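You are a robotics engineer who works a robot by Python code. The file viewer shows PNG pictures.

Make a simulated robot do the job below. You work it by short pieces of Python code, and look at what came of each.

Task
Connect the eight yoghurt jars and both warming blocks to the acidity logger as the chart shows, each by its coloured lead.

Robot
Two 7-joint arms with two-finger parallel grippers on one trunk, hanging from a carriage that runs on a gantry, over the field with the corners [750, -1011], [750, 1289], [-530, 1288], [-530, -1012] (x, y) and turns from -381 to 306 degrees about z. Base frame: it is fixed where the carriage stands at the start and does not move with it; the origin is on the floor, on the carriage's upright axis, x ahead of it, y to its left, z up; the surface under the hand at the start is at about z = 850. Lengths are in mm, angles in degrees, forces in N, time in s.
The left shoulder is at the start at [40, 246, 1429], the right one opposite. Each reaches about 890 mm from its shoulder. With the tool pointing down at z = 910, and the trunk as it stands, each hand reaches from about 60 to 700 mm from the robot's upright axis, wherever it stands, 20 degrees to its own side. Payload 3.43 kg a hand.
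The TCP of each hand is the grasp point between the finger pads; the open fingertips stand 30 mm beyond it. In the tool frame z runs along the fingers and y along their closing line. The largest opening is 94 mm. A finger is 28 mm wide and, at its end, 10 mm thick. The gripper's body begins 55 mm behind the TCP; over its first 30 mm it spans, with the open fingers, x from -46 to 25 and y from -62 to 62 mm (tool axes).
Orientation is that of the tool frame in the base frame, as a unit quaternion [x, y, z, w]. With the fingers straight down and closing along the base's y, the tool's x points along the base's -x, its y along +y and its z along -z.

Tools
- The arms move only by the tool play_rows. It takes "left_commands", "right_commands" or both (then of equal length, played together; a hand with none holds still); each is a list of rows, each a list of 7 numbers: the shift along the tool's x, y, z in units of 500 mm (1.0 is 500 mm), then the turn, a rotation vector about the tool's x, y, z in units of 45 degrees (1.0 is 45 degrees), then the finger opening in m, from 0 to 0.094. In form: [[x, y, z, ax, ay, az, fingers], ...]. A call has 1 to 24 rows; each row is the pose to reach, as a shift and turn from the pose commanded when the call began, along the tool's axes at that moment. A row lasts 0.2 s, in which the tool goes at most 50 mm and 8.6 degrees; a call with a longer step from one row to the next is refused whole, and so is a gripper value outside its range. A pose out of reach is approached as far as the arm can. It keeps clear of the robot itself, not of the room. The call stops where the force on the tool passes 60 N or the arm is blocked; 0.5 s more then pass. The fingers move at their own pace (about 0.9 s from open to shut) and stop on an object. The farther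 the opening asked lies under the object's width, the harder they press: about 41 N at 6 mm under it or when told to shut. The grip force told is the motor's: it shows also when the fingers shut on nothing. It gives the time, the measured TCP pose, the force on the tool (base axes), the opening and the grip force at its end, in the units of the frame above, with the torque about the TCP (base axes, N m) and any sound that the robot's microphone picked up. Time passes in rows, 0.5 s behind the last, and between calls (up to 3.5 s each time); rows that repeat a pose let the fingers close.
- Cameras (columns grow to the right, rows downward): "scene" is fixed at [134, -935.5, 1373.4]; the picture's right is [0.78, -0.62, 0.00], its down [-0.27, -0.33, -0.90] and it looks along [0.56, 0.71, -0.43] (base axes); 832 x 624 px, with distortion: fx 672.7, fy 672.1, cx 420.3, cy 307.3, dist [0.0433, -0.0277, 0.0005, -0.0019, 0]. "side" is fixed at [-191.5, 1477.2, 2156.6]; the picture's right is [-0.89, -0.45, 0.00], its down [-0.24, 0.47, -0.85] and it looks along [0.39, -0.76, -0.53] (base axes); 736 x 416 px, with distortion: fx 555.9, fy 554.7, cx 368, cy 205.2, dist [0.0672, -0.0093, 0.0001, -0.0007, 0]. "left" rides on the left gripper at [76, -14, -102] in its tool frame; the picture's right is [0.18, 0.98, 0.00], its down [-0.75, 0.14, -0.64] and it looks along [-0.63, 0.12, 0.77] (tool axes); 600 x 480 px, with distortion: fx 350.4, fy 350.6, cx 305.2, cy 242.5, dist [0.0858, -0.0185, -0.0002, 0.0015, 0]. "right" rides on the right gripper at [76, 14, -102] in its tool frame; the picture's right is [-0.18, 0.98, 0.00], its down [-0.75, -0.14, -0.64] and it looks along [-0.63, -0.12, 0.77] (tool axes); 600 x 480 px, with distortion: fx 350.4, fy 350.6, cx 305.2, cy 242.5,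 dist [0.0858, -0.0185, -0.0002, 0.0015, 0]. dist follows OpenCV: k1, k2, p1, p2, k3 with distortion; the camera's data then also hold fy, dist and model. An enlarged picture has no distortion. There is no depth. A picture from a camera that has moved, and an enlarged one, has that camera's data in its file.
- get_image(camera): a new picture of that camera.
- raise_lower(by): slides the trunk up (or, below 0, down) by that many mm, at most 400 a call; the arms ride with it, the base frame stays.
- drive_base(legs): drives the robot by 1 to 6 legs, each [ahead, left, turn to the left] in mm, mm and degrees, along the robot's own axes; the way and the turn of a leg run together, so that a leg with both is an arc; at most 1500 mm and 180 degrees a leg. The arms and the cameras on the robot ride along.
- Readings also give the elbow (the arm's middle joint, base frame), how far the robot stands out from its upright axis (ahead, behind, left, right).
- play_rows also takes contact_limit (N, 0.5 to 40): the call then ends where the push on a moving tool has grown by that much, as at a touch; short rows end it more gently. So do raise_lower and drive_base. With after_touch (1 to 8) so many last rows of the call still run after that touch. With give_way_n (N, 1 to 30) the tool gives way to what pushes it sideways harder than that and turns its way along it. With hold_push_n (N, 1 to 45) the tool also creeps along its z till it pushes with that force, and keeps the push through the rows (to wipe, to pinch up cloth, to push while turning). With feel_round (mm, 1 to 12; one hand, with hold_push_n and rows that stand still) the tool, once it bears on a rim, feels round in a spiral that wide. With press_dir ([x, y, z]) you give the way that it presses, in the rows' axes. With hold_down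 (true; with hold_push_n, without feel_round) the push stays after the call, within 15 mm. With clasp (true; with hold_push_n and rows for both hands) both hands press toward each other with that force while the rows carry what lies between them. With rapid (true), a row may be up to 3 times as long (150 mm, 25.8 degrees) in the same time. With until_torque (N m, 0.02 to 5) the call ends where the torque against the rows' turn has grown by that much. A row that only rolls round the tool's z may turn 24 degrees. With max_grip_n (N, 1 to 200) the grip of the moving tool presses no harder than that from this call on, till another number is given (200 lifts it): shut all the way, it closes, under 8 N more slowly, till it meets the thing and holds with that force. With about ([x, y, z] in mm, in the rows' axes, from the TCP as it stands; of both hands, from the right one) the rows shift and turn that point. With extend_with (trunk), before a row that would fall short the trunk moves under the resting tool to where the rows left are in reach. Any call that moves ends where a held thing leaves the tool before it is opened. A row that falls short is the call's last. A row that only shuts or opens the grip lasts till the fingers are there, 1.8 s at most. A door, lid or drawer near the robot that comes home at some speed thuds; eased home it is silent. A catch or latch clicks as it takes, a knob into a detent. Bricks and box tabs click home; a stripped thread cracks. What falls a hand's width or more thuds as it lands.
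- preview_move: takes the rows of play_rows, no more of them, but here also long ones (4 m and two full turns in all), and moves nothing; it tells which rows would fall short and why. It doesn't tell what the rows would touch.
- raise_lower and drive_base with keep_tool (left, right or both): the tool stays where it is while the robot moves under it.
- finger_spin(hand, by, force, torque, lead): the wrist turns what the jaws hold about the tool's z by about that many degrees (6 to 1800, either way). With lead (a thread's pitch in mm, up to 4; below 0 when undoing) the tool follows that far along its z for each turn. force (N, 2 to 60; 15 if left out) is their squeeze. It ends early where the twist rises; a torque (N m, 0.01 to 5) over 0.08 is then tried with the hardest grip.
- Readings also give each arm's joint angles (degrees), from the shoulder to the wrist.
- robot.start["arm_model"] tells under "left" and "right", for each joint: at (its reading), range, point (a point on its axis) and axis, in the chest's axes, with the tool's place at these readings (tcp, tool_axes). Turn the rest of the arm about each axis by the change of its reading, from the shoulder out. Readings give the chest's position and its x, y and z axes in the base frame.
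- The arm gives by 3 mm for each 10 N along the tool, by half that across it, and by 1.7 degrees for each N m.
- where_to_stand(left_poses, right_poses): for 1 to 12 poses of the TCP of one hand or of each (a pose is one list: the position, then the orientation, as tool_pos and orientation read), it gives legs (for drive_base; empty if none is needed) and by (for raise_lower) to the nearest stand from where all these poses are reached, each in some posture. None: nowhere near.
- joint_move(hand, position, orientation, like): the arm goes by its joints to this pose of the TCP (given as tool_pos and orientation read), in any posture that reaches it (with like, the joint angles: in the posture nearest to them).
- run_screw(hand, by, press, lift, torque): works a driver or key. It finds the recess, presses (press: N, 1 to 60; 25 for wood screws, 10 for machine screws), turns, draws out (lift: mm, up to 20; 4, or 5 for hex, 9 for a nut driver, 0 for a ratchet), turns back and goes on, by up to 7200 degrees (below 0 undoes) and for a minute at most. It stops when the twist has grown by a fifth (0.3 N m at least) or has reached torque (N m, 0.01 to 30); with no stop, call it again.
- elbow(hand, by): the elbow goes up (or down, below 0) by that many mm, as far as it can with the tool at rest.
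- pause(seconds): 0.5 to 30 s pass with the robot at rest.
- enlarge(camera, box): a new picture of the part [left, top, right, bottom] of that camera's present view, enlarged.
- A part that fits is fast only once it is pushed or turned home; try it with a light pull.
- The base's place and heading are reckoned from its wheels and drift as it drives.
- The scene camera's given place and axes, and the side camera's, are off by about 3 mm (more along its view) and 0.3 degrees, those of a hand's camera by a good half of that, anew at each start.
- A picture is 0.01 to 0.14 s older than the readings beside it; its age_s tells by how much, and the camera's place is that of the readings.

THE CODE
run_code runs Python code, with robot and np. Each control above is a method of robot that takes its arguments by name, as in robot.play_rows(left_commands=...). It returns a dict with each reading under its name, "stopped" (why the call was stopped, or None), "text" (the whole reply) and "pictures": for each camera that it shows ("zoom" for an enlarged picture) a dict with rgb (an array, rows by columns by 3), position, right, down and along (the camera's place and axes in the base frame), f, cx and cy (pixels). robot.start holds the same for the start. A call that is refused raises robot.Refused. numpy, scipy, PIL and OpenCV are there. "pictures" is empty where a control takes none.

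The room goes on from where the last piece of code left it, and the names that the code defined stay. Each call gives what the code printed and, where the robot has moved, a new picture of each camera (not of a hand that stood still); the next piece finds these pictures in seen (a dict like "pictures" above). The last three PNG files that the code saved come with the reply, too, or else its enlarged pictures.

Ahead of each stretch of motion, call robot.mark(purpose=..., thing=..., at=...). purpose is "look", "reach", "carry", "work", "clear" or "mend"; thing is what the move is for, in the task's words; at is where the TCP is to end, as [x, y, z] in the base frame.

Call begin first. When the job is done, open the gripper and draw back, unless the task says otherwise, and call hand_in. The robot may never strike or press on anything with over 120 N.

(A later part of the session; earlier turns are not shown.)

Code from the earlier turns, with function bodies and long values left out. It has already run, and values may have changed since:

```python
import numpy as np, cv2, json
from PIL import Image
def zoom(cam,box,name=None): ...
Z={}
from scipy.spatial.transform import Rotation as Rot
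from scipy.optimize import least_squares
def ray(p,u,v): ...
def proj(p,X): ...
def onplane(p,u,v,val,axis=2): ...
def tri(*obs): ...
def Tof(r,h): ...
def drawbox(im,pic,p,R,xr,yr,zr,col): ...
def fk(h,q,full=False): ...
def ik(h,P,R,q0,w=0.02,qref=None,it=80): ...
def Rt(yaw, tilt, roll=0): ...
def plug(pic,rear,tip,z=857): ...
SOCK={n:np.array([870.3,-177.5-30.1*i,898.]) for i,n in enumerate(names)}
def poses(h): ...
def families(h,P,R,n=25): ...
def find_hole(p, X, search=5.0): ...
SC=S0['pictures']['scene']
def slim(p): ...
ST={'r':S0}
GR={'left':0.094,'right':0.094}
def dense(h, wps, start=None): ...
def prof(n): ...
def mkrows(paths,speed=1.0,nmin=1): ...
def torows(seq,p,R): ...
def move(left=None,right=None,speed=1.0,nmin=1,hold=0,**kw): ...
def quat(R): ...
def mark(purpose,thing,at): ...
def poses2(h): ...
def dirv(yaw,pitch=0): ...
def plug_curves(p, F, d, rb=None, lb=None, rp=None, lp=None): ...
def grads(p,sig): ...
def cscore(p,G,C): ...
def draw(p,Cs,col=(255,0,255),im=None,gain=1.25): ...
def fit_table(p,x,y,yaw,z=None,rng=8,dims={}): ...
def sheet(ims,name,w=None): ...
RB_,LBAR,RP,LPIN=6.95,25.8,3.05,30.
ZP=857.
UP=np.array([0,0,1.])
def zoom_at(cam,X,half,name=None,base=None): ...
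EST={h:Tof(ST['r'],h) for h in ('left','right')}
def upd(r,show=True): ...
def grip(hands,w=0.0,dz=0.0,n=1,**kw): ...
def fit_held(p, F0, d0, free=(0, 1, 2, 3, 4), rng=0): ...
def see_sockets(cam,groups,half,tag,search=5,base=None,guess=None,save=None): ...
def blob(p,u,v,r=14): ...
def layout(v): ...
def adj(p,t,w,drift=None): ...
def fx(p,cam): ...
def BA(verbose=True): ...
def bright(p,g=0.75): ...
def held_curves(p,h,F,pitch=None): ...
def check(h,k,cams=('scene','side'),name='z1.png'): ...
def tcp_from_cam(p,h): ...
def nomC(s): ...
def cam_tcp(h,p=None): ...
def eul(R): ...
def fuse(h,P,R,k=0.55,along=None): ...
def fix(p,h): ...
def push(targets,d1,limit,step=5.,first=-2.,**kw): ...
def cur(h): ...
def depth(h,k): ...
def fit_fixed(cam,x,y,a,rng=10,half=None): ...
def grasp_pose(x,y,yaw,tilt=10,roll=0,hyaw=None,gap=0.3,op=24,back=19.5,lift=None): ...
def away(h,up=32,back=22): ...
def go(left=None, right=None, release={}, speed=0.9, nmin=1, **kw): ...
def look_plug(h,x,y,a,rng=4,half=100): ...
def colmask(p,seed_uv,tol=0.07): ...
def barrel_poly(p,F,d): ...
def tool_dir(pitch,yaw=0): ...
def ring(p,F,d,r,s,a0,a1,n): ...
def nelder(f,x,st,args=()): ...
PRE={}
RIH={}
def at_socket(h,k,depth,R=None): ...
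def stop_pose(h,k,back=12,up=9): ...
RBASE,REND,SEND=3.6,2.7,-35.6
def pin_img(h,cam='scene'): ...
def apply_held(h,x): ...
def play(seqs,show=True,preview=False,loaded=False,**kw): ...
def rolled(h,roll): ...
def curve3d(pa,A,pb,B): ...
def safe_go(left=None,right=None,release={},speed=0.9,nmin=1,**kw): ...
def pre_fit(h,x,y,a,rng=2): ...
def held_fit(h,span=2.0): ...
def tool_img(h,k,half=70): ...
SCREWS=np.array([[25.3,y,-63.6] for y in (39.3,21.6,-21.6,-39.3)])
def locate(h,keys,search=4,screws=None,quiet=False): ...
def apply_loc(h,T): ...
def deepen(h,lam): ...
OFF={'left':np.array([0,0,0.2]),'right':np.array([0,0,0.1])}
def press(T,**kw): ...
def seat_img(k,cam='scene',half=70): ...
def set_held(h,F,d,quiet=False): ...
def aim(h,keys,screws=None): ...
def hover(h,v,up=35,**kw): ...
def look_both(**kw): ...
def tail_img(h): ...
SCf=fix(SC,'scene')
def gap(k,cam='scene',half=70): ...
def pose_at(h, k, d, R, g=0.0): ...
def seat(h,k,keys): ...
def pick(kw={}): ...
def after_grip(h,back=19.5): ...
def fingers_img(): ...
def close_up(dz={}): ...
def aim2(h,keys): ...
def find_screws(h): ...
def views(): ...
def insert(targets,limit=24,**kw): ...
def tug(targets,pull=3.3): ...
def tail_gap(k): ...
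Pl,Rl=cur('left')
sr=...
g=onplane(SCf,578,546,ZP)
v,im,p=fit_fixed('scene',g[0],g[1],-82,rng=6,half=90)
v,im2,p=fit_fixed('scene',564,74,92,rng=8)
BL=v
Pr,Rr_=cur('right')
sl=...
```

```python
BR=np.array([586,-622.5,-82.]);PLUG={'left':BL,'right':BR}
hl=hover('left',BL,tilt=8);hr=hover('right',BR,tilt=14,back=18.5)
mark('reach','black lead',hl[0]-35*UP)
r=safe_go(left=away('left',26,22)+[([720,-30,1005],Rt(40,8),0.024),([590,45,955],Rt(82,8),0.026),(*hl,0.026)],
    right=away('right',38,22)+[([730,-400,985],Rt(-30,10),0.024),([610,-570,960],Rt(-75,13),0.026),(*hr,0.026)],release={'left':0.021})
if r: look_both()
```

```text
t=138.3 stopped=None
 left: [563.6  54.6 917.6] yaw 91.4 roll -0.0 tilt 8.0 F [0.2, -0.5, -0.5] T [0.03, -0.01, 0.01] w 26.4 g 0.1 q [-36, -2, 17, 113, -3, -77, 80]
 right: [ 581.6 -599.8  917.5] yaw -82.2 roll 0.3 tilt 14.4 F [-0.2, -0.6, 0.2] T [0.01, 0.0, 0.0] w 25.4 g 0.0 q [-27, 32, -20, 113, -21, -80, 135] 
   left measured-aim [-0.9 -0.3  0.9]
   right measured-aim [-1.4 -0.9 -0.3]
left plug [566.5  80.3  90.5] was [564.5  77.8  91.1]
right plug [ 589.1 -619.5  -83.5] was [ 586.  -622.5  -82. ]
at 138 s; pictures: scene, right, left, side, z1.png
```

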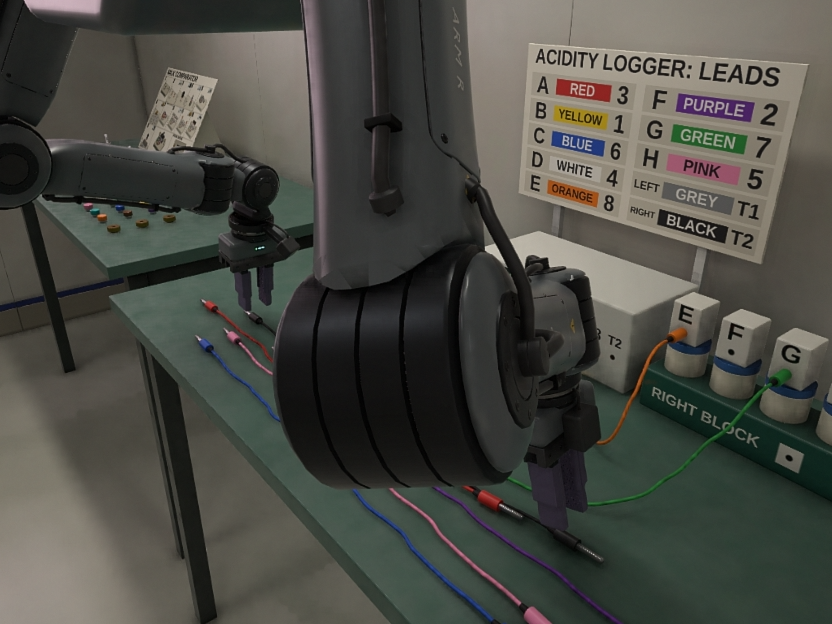

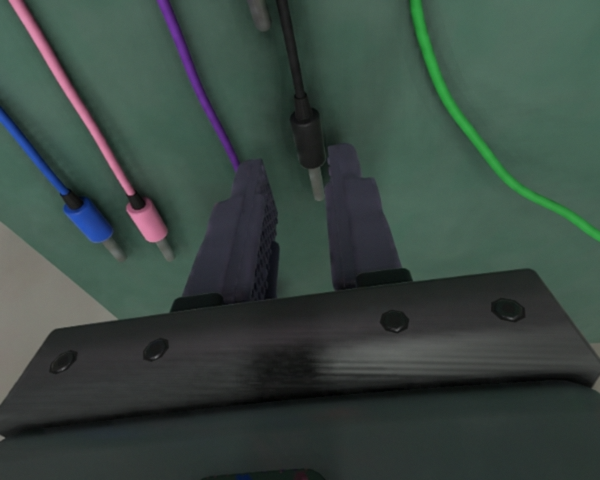

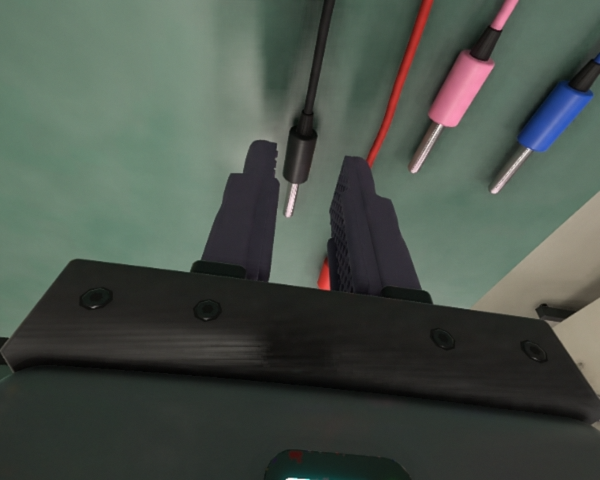

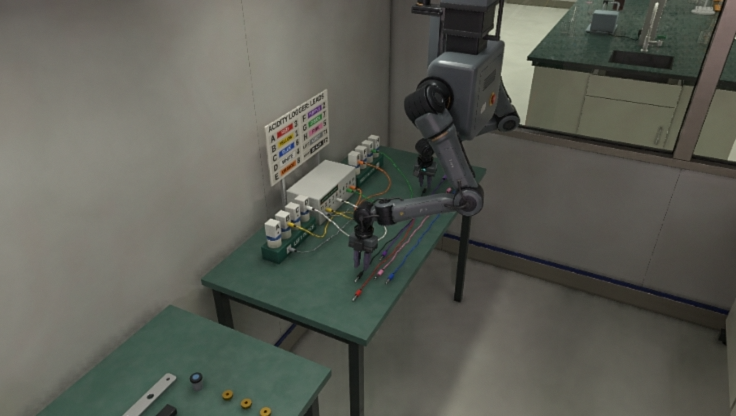

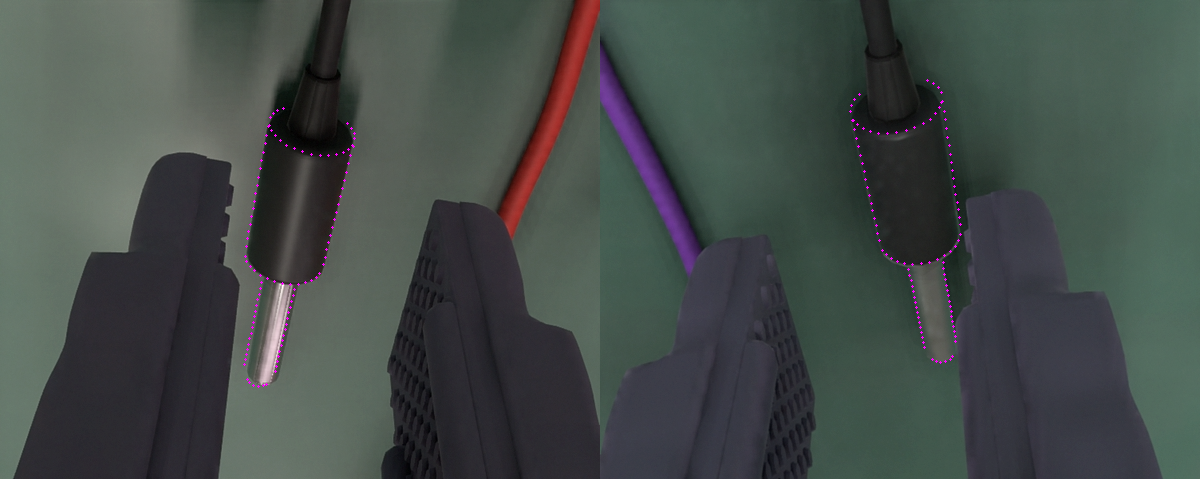

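```python
ROLL={'left':-8,'right':25}
ok=pick({'right':{'tilt':14,'back':18.5,'gap':-0.7},'left':{'gap':-0.3}})
if ok:
    for h in PLUG:
        P,R=EST[h];p=zoom_at(h,P+R@[-10,0,26],90);v=fit_table(p,*PLUG[h],z=ZP-1,rng=2);PRE[h]=R.T@(np.array([v[0],v[1],ZP-1])-P);print(h,'before closing',PRE[h])
        Z['pre'+h]=draw(p,plug_curves(p,np.array([v[0],v[1],ZP-1]),dirv(v[2])),im=bright(p))
    sheet([Z['preleft'],Z['preright']],'z3.png')
    grip(list(PLUG),0.0,show=False);print({h:(ST['r'][h+'_width'],ST['r'][h+'_force']) for h in PLUG})
    ims=[]
    for h in PLUG:
        P,R=EST[h];pitch=np.degrees(np.arcsin(-R[2,0]/np.hypot(R[2,0],R[2,2])));set_held(h,PRE[h],tool_dir(pitch));ims.append(held_fit(h,1.0)[1])
    sheet(ims,'z1.png')
```

```text
t=140.3 stopped=None
 left: [566.3  56.9 880.9] yaw 90.6 roll 0.0 tilt 8.0 F [-1.4, -0.1, 2.1] T [-0.03, 0.01, -0.02] w 26.4 g 0.1 q [-33, 0, 16, 106, -2, -72, 80]
 right: [ 586.7 -596.9  883. ] yaw -83.4 roll 0.0 tilt 14.0 F [0.7, -1.3, 3.2] T [0.0, -0.01, 0.01] w 25.4 g 0.0 q [-23, 32, -26, 106, -17, -77, 136] 
   left measured-aim [0.6 0.3 0.6]
   right measured-aim [ 1.1 -0.9  0.9]
left before closing [-19.4   0.8  28.7]
right before closing [-17.8  -1.4  31.9]
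{'left': (12.0, [-0.5, -0.5, 0.1]), 'right': (11.9, [0.4, -0.8, 3.7])}
left tip [-49.1   0.1  32.9] pitch 8.0
left held shift -0.07 pitch -2.11
right tip [-46.9   0.   39.2] pitch 14.1
right held shift 1.01 pitch 0.32
at 141 s; pictures: scene, right, left, side, z3.png, z1.png
```

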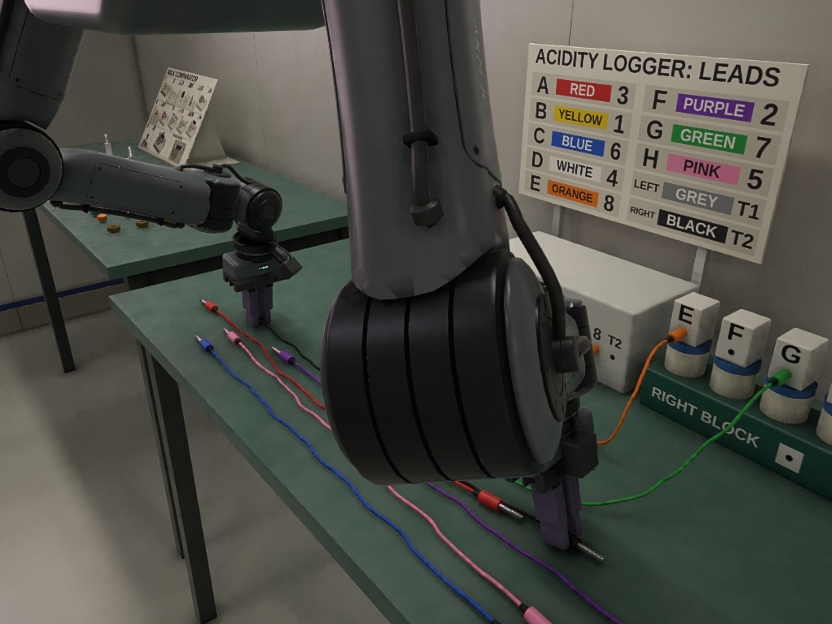

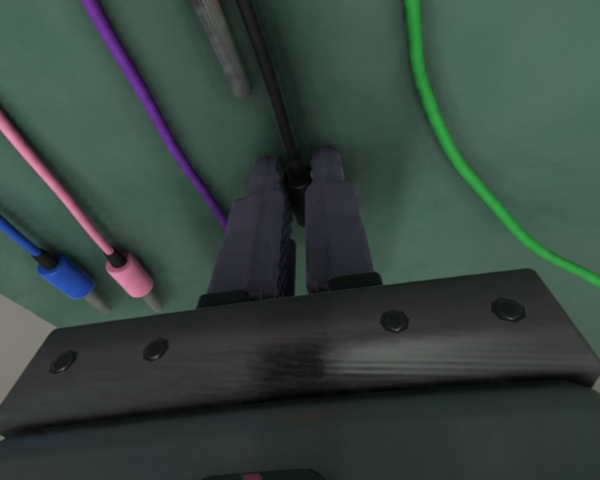

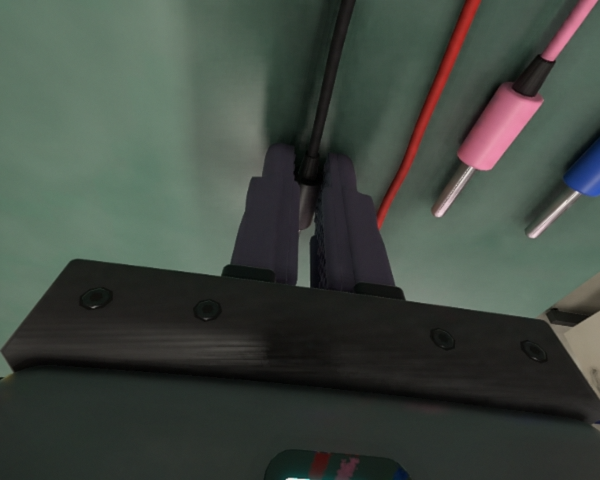

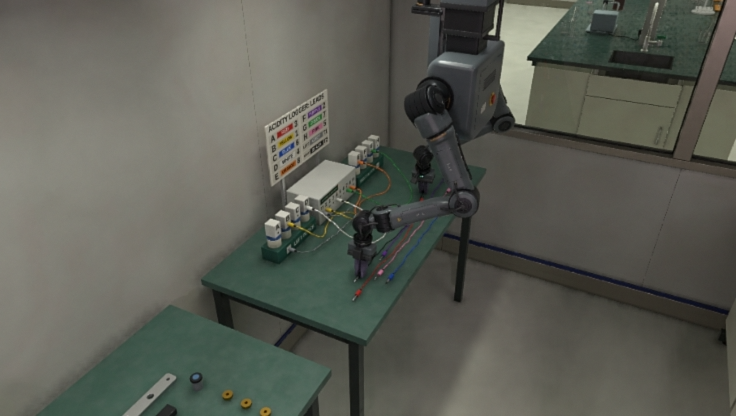

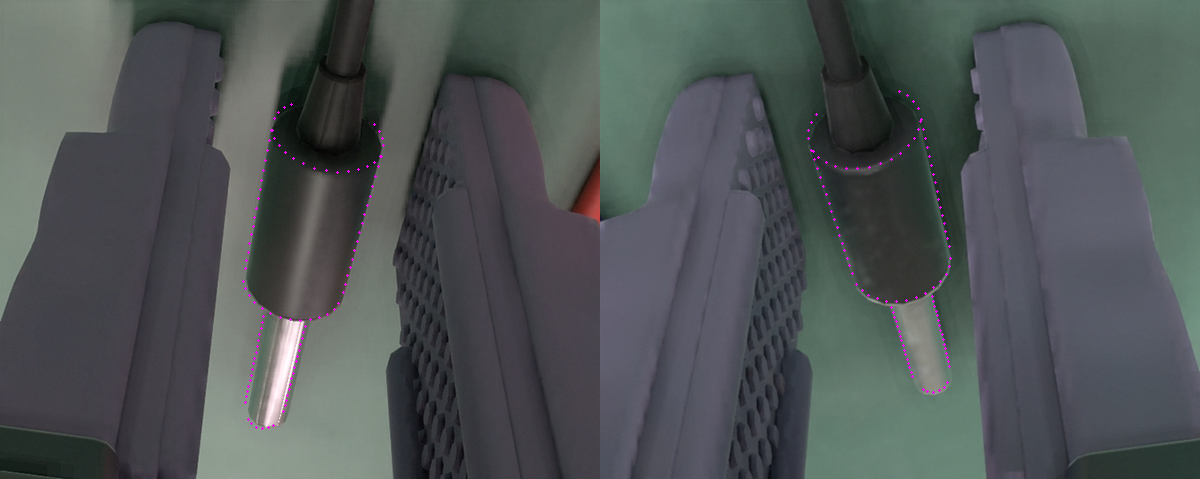

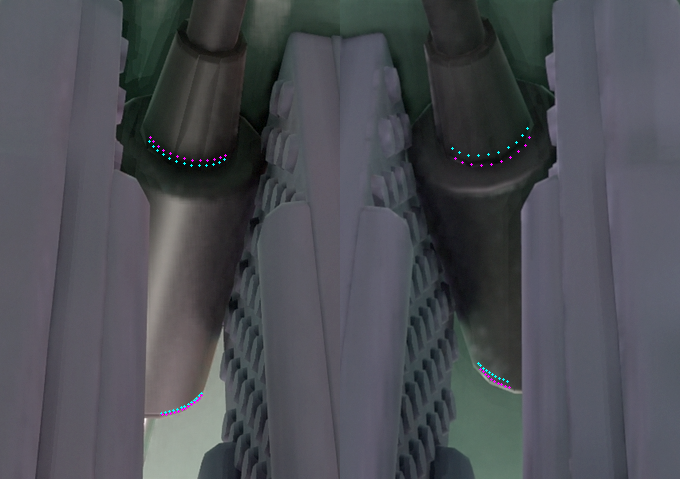

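```python
set_held('right',np.array([-18.0,0,31.3]),tool_dir(14.1))
pl,Rl=cur('left');pr,Rr_=cur('right');a=stop_pose('left','T2');b=stop_pose('right','RB',up=6);print(a[0],b[0])
mark('carry','black lead to T2 and the right block',a[0])
r=safe_go(left=[(pl+[6,-6,20],Rl),([640,-40,945],Rt(62,8)),([715,-210,975],Rt(30,8,-2)),([770,-370,978],Rt(6,8,-6)),(a[0]+[-10,12,16],a[1]),a],
     right=[(pr+[6,0,18],Rr_),([650,-650,932],Rt(-55,14,5)),([735,-712,930],Rt(-20,14,17)),(b[0]+[-20,-5,2],Rt(-3,14,24)),b],speed=0.75)
if r:
    IM={'left':aim2('left',['2','3','5','6'])}
    sw=find_screws('right');SW=sw
    IM['right']=held_fit('right')[1];views()
```

```text
right tip [-47.1   0.   38.6] pitch 14.1
[ 804.3 -443.1  935.3] [ 802.1 -708.5  908.3]
t=146.6 stopped=None
 left: [ 801.5 -444.8  933.8] yaw -0.1 roll -7.8 tilt 8.2 F [0.6, -0.3, 0.2] T [0.0, 0.0, -0.02] w 12.0 g 40.9 q [23, -10, -46, 59, -25, -69, 72]
 right: [ 801.9 -709.2  908.6] yaw -0.1 roll 24.8 tilt 13.9 F [0.5, -0.4, -0.2] T [-0.02, 0.0, 0.0] w 11.9 g 41.0 q [12, 44, -22, 65, -58, -10, 71] 
   left measured-aim [-3.3 -1.7 -0.9]
   right measured-aim [0.1 0.5 0.1]
left screws shifted by [-0.18, 1.25] contrast 2.71
left no socket seen
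left held shift 0.38 pitch 1.11
right screws shifted by [-0.63, 0.96] contrast 2.49
right held shift 0.25 pitch 0.96
at 147 s; pictures: scene, right, left, side, z2.png
```

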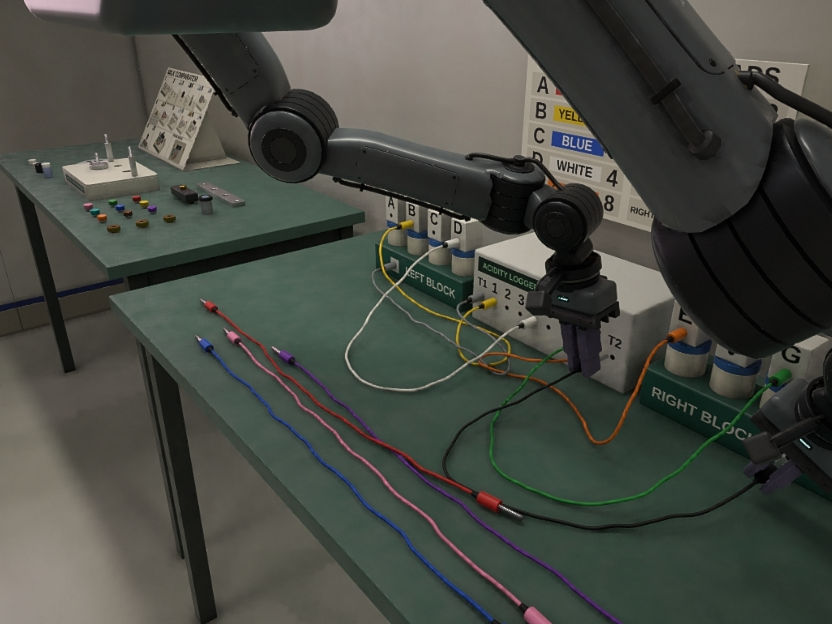

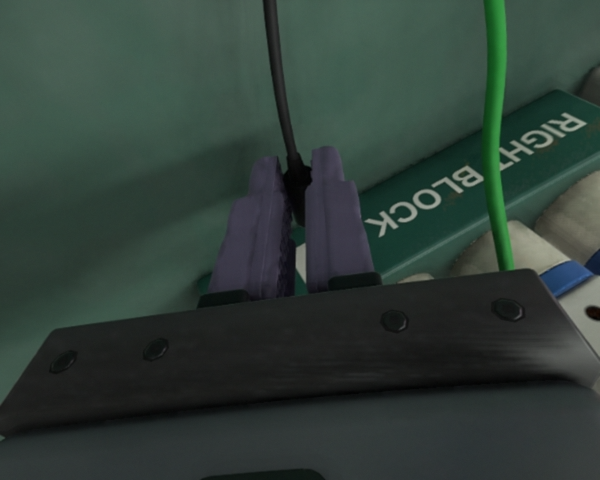

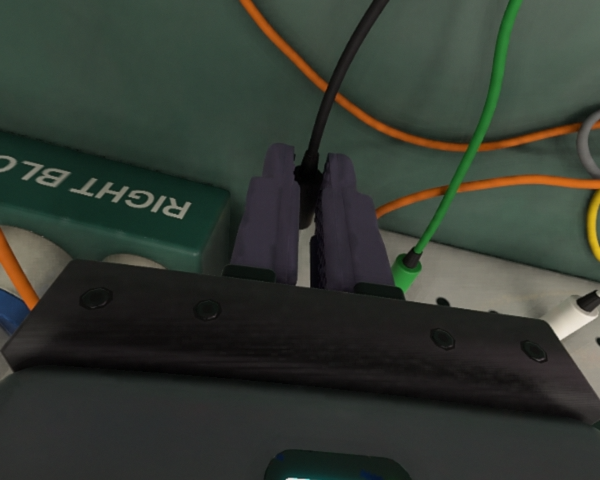

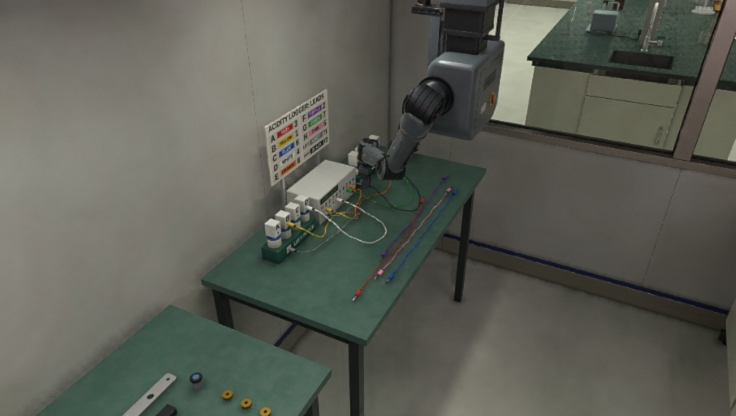

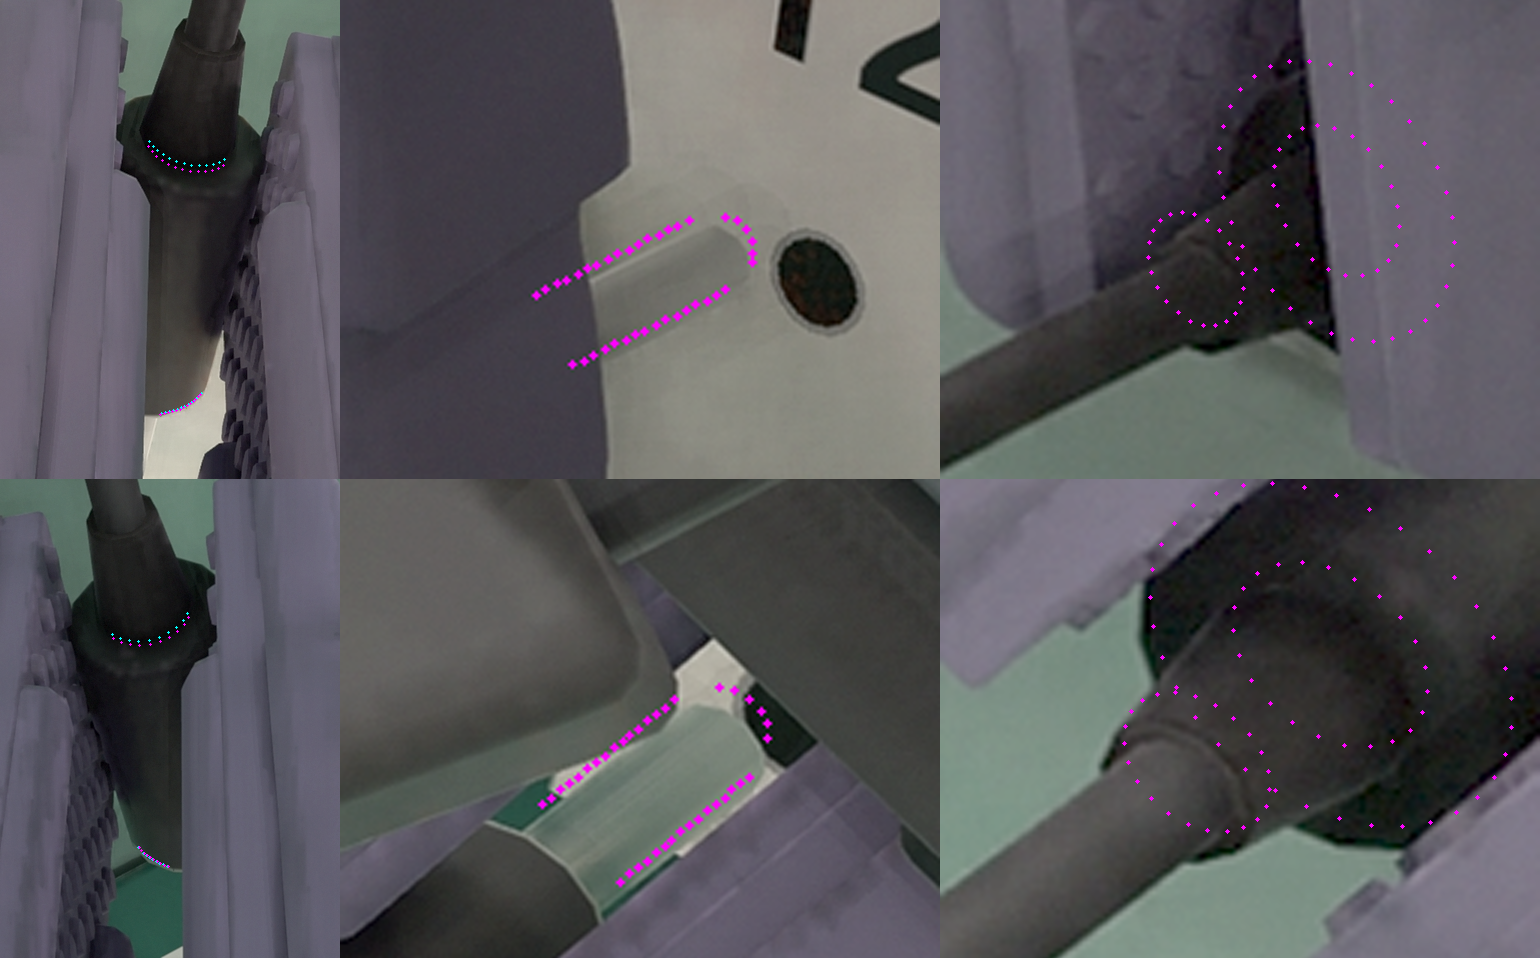

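```python
def locate(h,keys,search=4,screws=None,quiet=False):
    obs=[];base=robot.get_image(camera=h)['pictures'][h];pb=fix(base,h)
    for k in keys:
        u,v=proj(pb,SOCK[k])
        if not(8<u<592 and 8<v<330): continue
        p=zoom_at(h,SOCK[k],60,base=base);f=find_hole(p,SOCK[k],search)
        if f is not None and abs(f[1]-3.9)<0.15: obs.append((slim(p),k,f[0]))
    if not obs and not screws: print(h,'no socket seen');return None,obs
    P,R=EST[h];piv=P+R@[-20,0,28]
    def res(x):
        D=Rot.from_rotvec(np.radians(x[3:]));r=[]
        for p,k,uv in obs:
            X=piv+D.inv().apply(SOCK[k]-piv-x[:3]);r+=list((proj(p,X)-uv)*np.linalg.norm(X-p['position'])/p['f']/0.1)
        if screws:
            ps,uvs=screws
            for s,uv in zip(SCREWS,uvs):
                X=piv+x[:3]+D.apply(P+R@s-piv);r+=list((proj(ps,X)-uv)*np.linalg.norm(X-ps['position'])/ps['f']/0.4)
        return np.r_[r,x[:3]/1.3,x[3:]/0.13]
    o=least_squares(res,np.zeros(6));x=o.x;D=Rot.from_rotvec(np.radians(x[3:])).as_matrix()
    print(h,'seen',[o_[1] for o_ in obs],'hand off by',np.round(x,2).tolist())
    return (piv+x[:3]+D@(P-piv),D@R),obs
IM={'left':aim2('left',['5','6']),'right':aim2('right',['F'])};views()
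ims=[]
P,R=EST['left'];p=zoom_at('left',SOCK['6']+[-10,-10,0],70);d=np.array([1.,0,0])
im=draw(p,[ring(p,SOCK['7'],d,RBASE,-LBAR,-80,80,14),ring(p,SOCK['7'],d,2.1,SEND,-80,80,10),ring(p,SOCK['6'],d,4.2,0,-180,180,24),ring(p,SOCK['5'],d,4.2,0,-180,180,24)],im=bright(p))
p=zoom_at('right',SOCK['F'],60);im2=draw(p,[ring(p,SOCK['F'],d,4.2,0,-180,180,24)],im=bright(p))
sheet([im,im2],'z1.png')
```

```text
left screws shifted by [-0.18, 1.25] contrast 2.67
left seen [] hand off by [-0.43, -0.29, -1.09, 0.0, -0.02, 0.0]
left held shift 0.37 pitch 1.05
right screws shifted by [-0.63, 0.96] contrast 2.52
right seen [] hand off by [-0.63, 0.09, -0.89, 0.0, -0.02, -0.0]
right held shift 0.25 pitch 0.95
at 147 s; pictures: z2.png, z1.png
```

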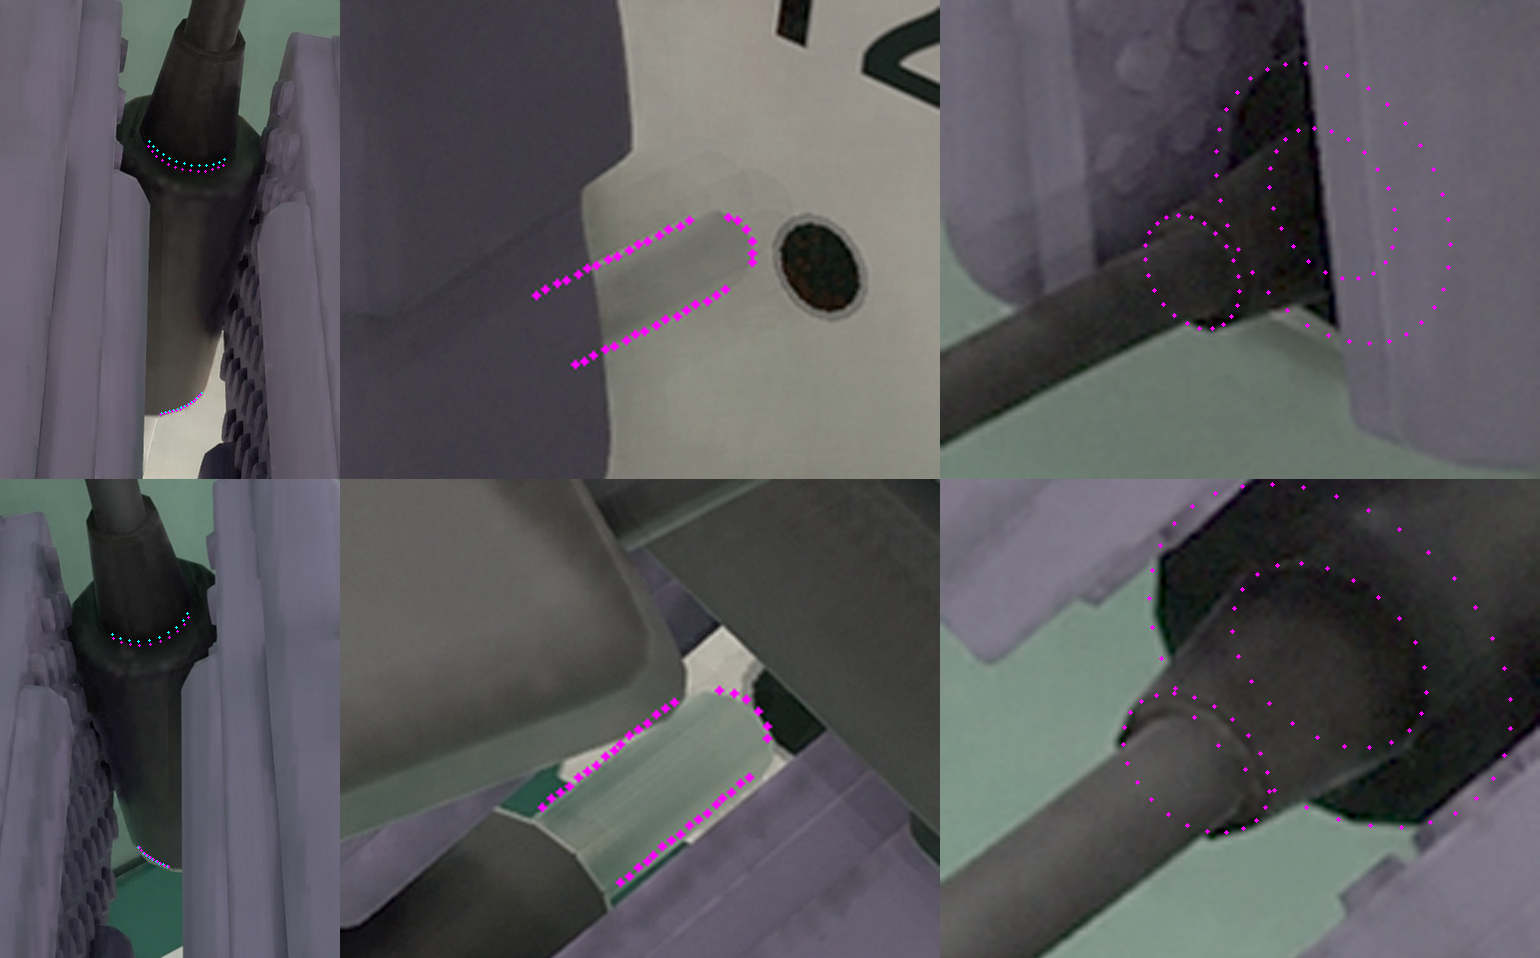

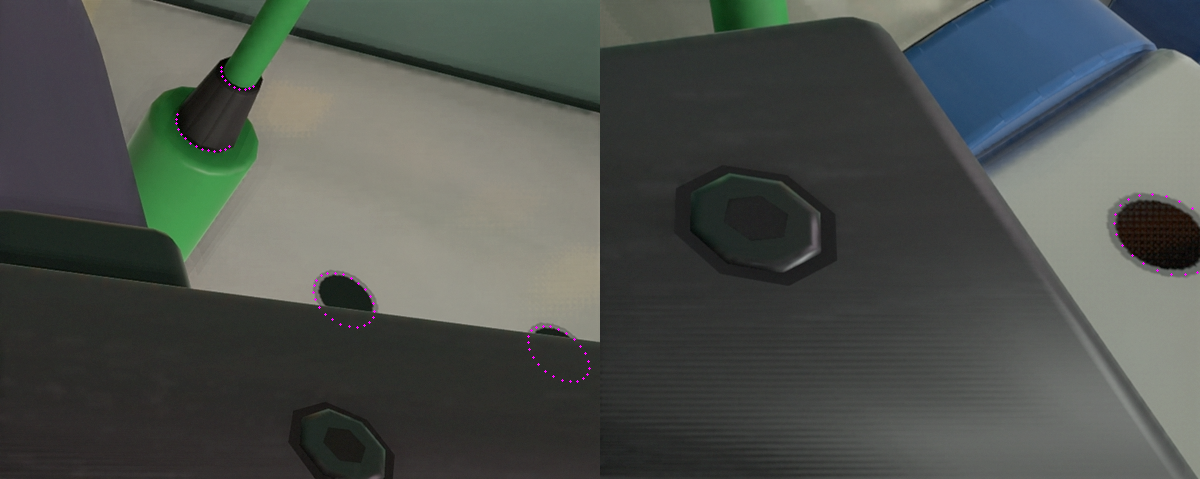

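```python
DZ=[(-5,0),(-2.5,0),(-0.5,0),(1.5,0),(3.5,0),(6,0.2),(10,0.5),(15,0.7),(20,0.7),(25,0.7),(29,0.8),(32,1.1),(35,1.6),(37.5,2.1),(37.5,2.1),(32,0.6)]
def tug(targets,pull=3.0):
    s={};k_=1.6 if len(targets)>1 else 2.5
    for h,k in targets.items():
        P,R=cur(h);m=(-ST['r'][h+'_force'][0]+pull)/k_
        s[h]=[(P+[-m,0,-0.33*m],R,0.0)]*2
    r=play(s,loaded=True,show=False)
    for h,k in targets.items(): print('  tug',h,k,'force',r[h+'_force'],r.get('heard'))
    return r
OFF={'left':np.array([0,0,0.1]),'right':np.array([0,0.15,0.3])}
T={'left':'T2','right':'RB'}
mark('work','black lead into T2 and the right block',at_socket('left','T2',30))
ok=press(T);print(ok)
sheet([tail_gap(k) for k in T.values()],'z1.png')
```

```text
t=150.5 stopped=None
 left: [ 846.9 -441.4  926.7] yaw -0.2 roll -8.0 tilt 7.7 F [-3.8, -3.2, -2.0] T [-0.07, 0.17, -0.1] w 12.0 g 41.5 q [31, -14, -43, 44, -25, -62, 70]
 right: [ 843.4 -708.4  903.2] yaw -0.1 roll 25.1 tilt 13.7 F [-5.1, 0.8, -0.5] T [-0.02, 0.14, 0.1] w 11.9 g 40.5 q [23, 39, -27, 50, -60, -9, 65] {'heard': 'snap, snap'}
   left measured-aim [-2.3  1.2  0. ]
   right measured-aim [-2.2  0.8  0.8]
  tip-socket left T2 [29.6  0.9  0.5]
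  tip-socket right RB [29.7  1.   1.4]
  tug left T2 force [0.4, -0.3, 0.1] None
  tug right RB force [1.8, 0.2, -2.4] None
True
T2 tail gap, dz [4.42, -0.07] 4.8
RB tail gap, dz [1.33, 0.28] 3.2
at 151 s; pictures: scene, right, left, side, z1.png
```

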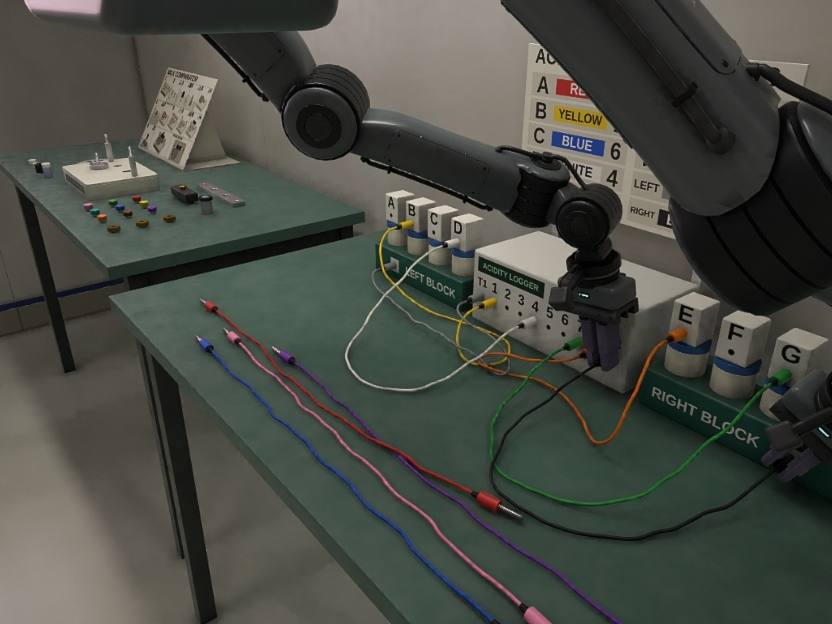

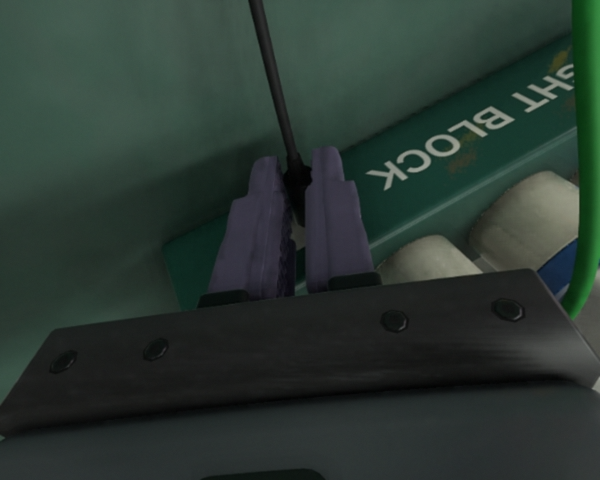

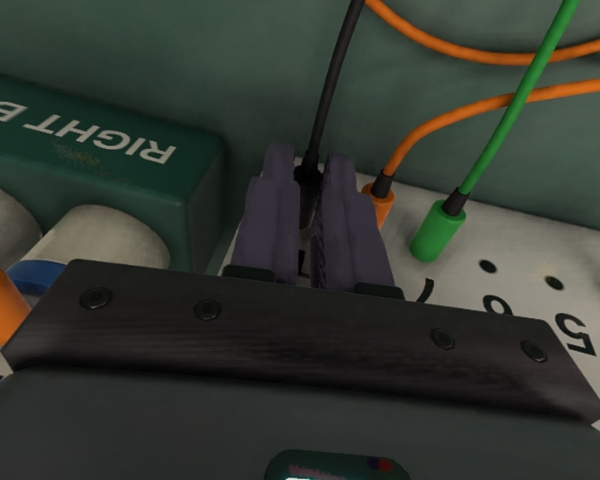

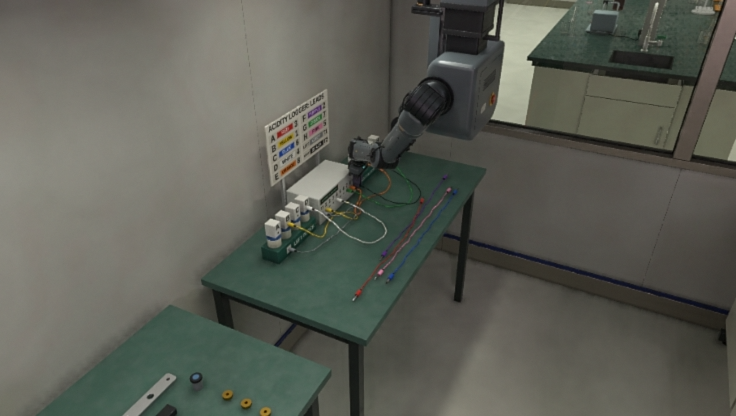

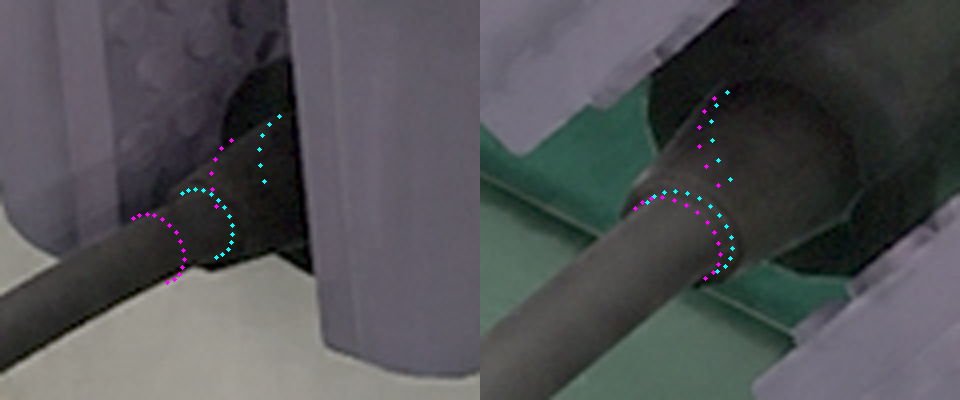

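```python
print(ROLL, OFF, GR)
for h in ['left','right']: print(h, cur(h))
```

```text
{'left': -8, 'right': 25} {'left': array([0. , 0. , 0.1]), 'right': array([0. , 0.1, 0.3])} {'left': 0.0, 'right': 0.0}
left (array([ 844.1, -443.1,  925.4]), array([[-1. ,  0. ,  0.1],
       [-0. ,  1. , -0.1],
       [-0.1, -0.1, -1. ]]))
right (array([ 841.1, -708.3,  901.5]), array([[-1. ,  0. ,  0.2],
       [ 0.1,  0.9,  0.4],
       [-0.2,  0.4, -0.9]]))
at 151 s; pictures: none, as the robot has not moved
```

```python
ims=[seat_img('T2'),seat_img('RB')]
Image.fromarray(np.hstack(ims)).save('z1.png')
a=bright(zoom_at('left',SOCK['T2']+[-8,0,0],45));b=bright(zoom_at('right',SOCK['RB']+[-8,0,0],45))
Image.fromarray(np.hstack([a,b])).save('z2.png')
```

```text
at 151 s; pictures: z1.png, z2.png
```

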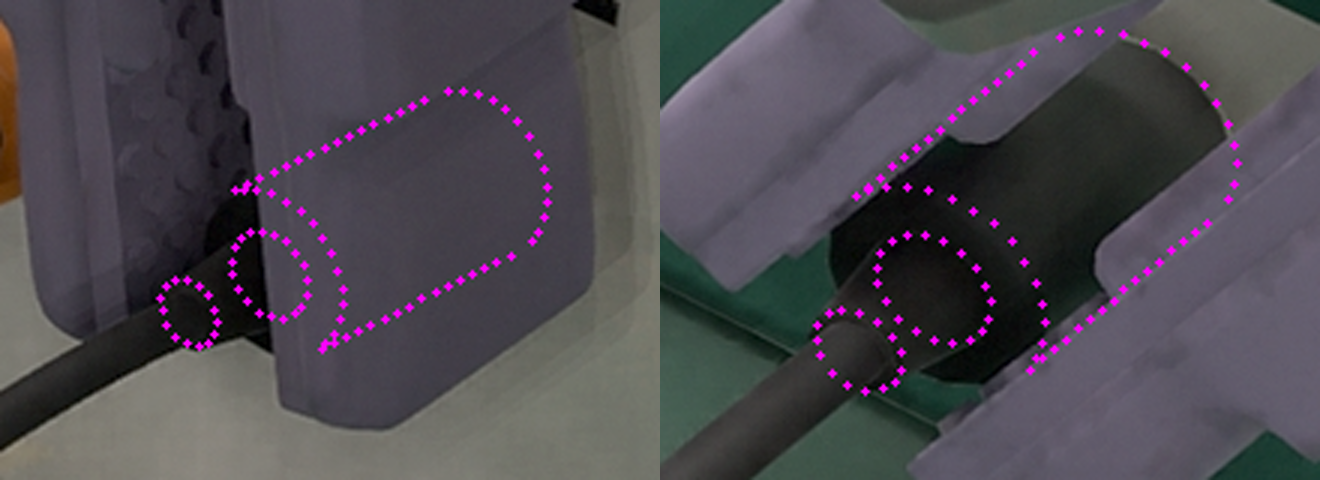

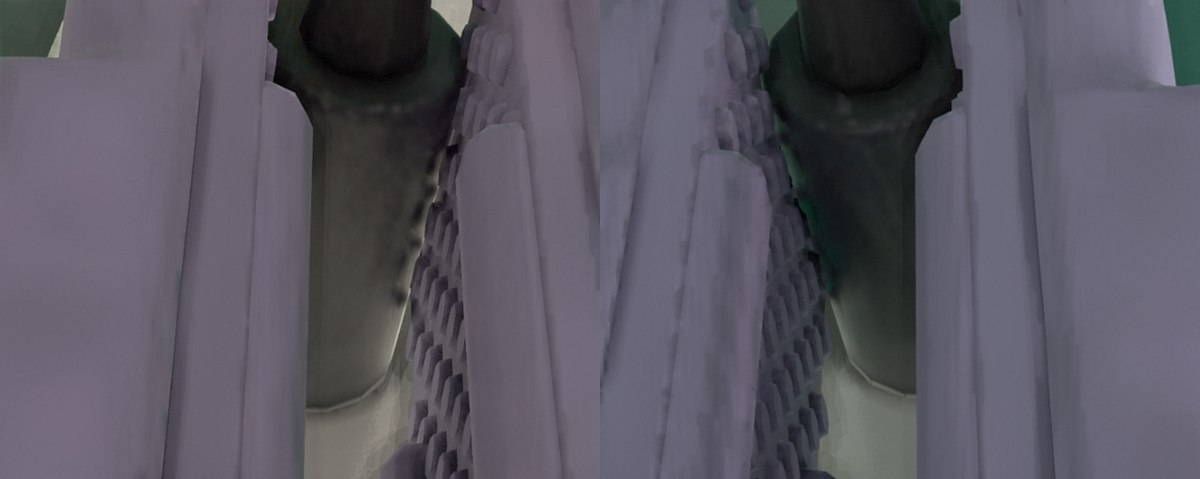

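```python
robot.mark(purpose='work',thing='black lead (light pull check)',at=[float(x) for x in cur('left')[0]+[-1.4,0,-0.4]])
s={h:[(cur(h)[0]+[-m,0,-0.33*m],cur(h)[1],0.0)]*2 for h,m in (('left',1.4),('right',0.8))}
r=play(s,loaded=True,show=False);print(r['left_force'],r['right_force'],r.get('heard'))
ims=[seat_img('T2'),seat_img('RB')]
Image.fromarray(np.hstack(ims)).save('z1.png')
v1,i1,_=fit_fixed('scene',526,170,93);v2,i2,_=fit_fixed('scene',568,-535,-78)
v3,i3,_=fit_fixed('side',526,170,93)
print(v1,v2,v3);sheet([i1,i2,i3],'z2.png')
```

```text
[2.4, -1.4, 1.9] [2.6, -0.1, -2.4] None
[523.  169.1  93.4] [ 564.4 -532.1  -76.5] [523.3 173.9  94. ]
at 152 s; pictures: scene, side, z1.png
```

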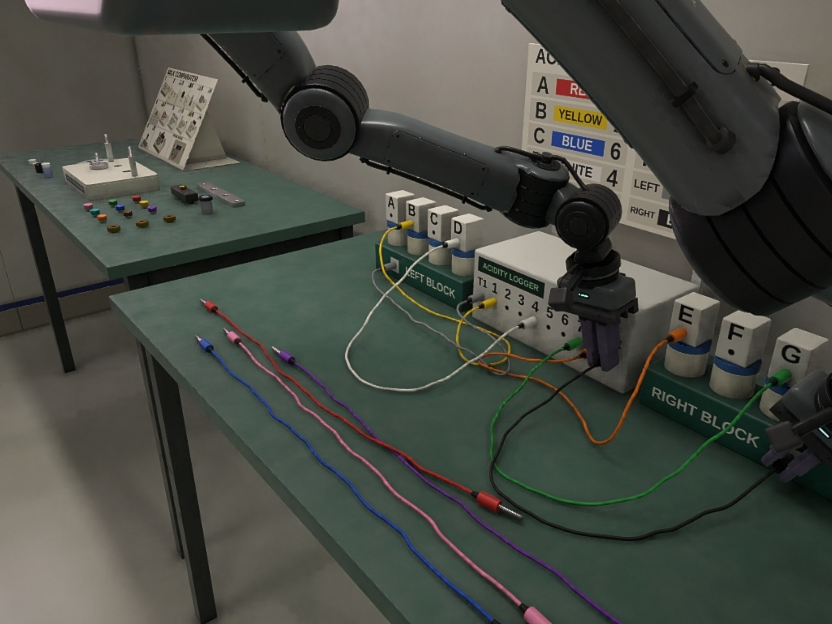

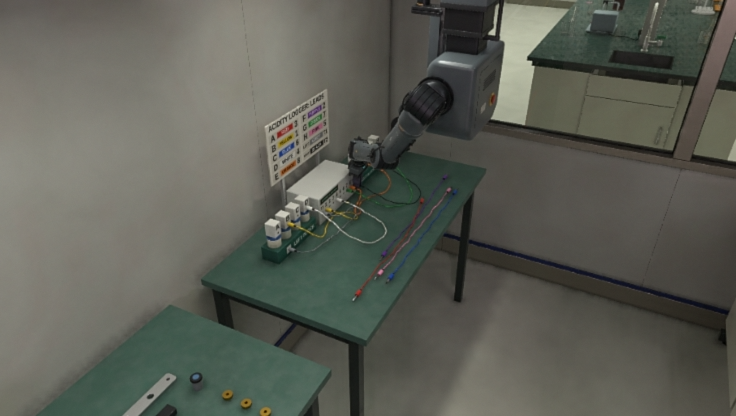

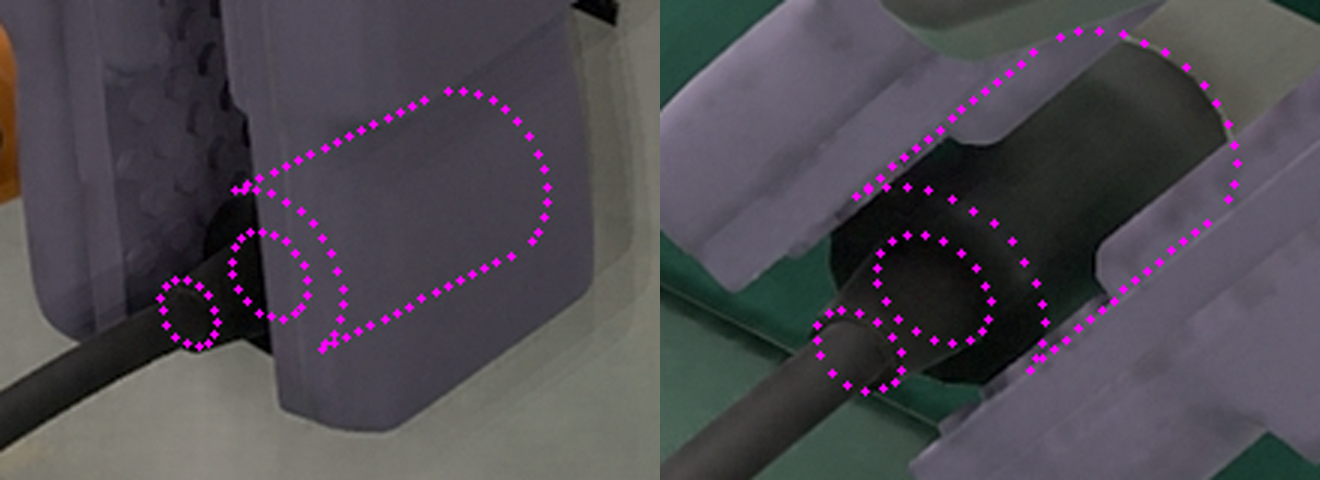

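```python
Image.fromarray(np.hstack([i2,i1])).save('z1.png')
p=zoom_at('scene',[570,-520,856],70,base=SC)
Image.fromarray(bright(p)).save('z2.png')
print(p['rgb'].shape); Z['redR']=p
```

```text
(627, 832, 3)
at 152 s; pictures: z1.png, z2.png
```

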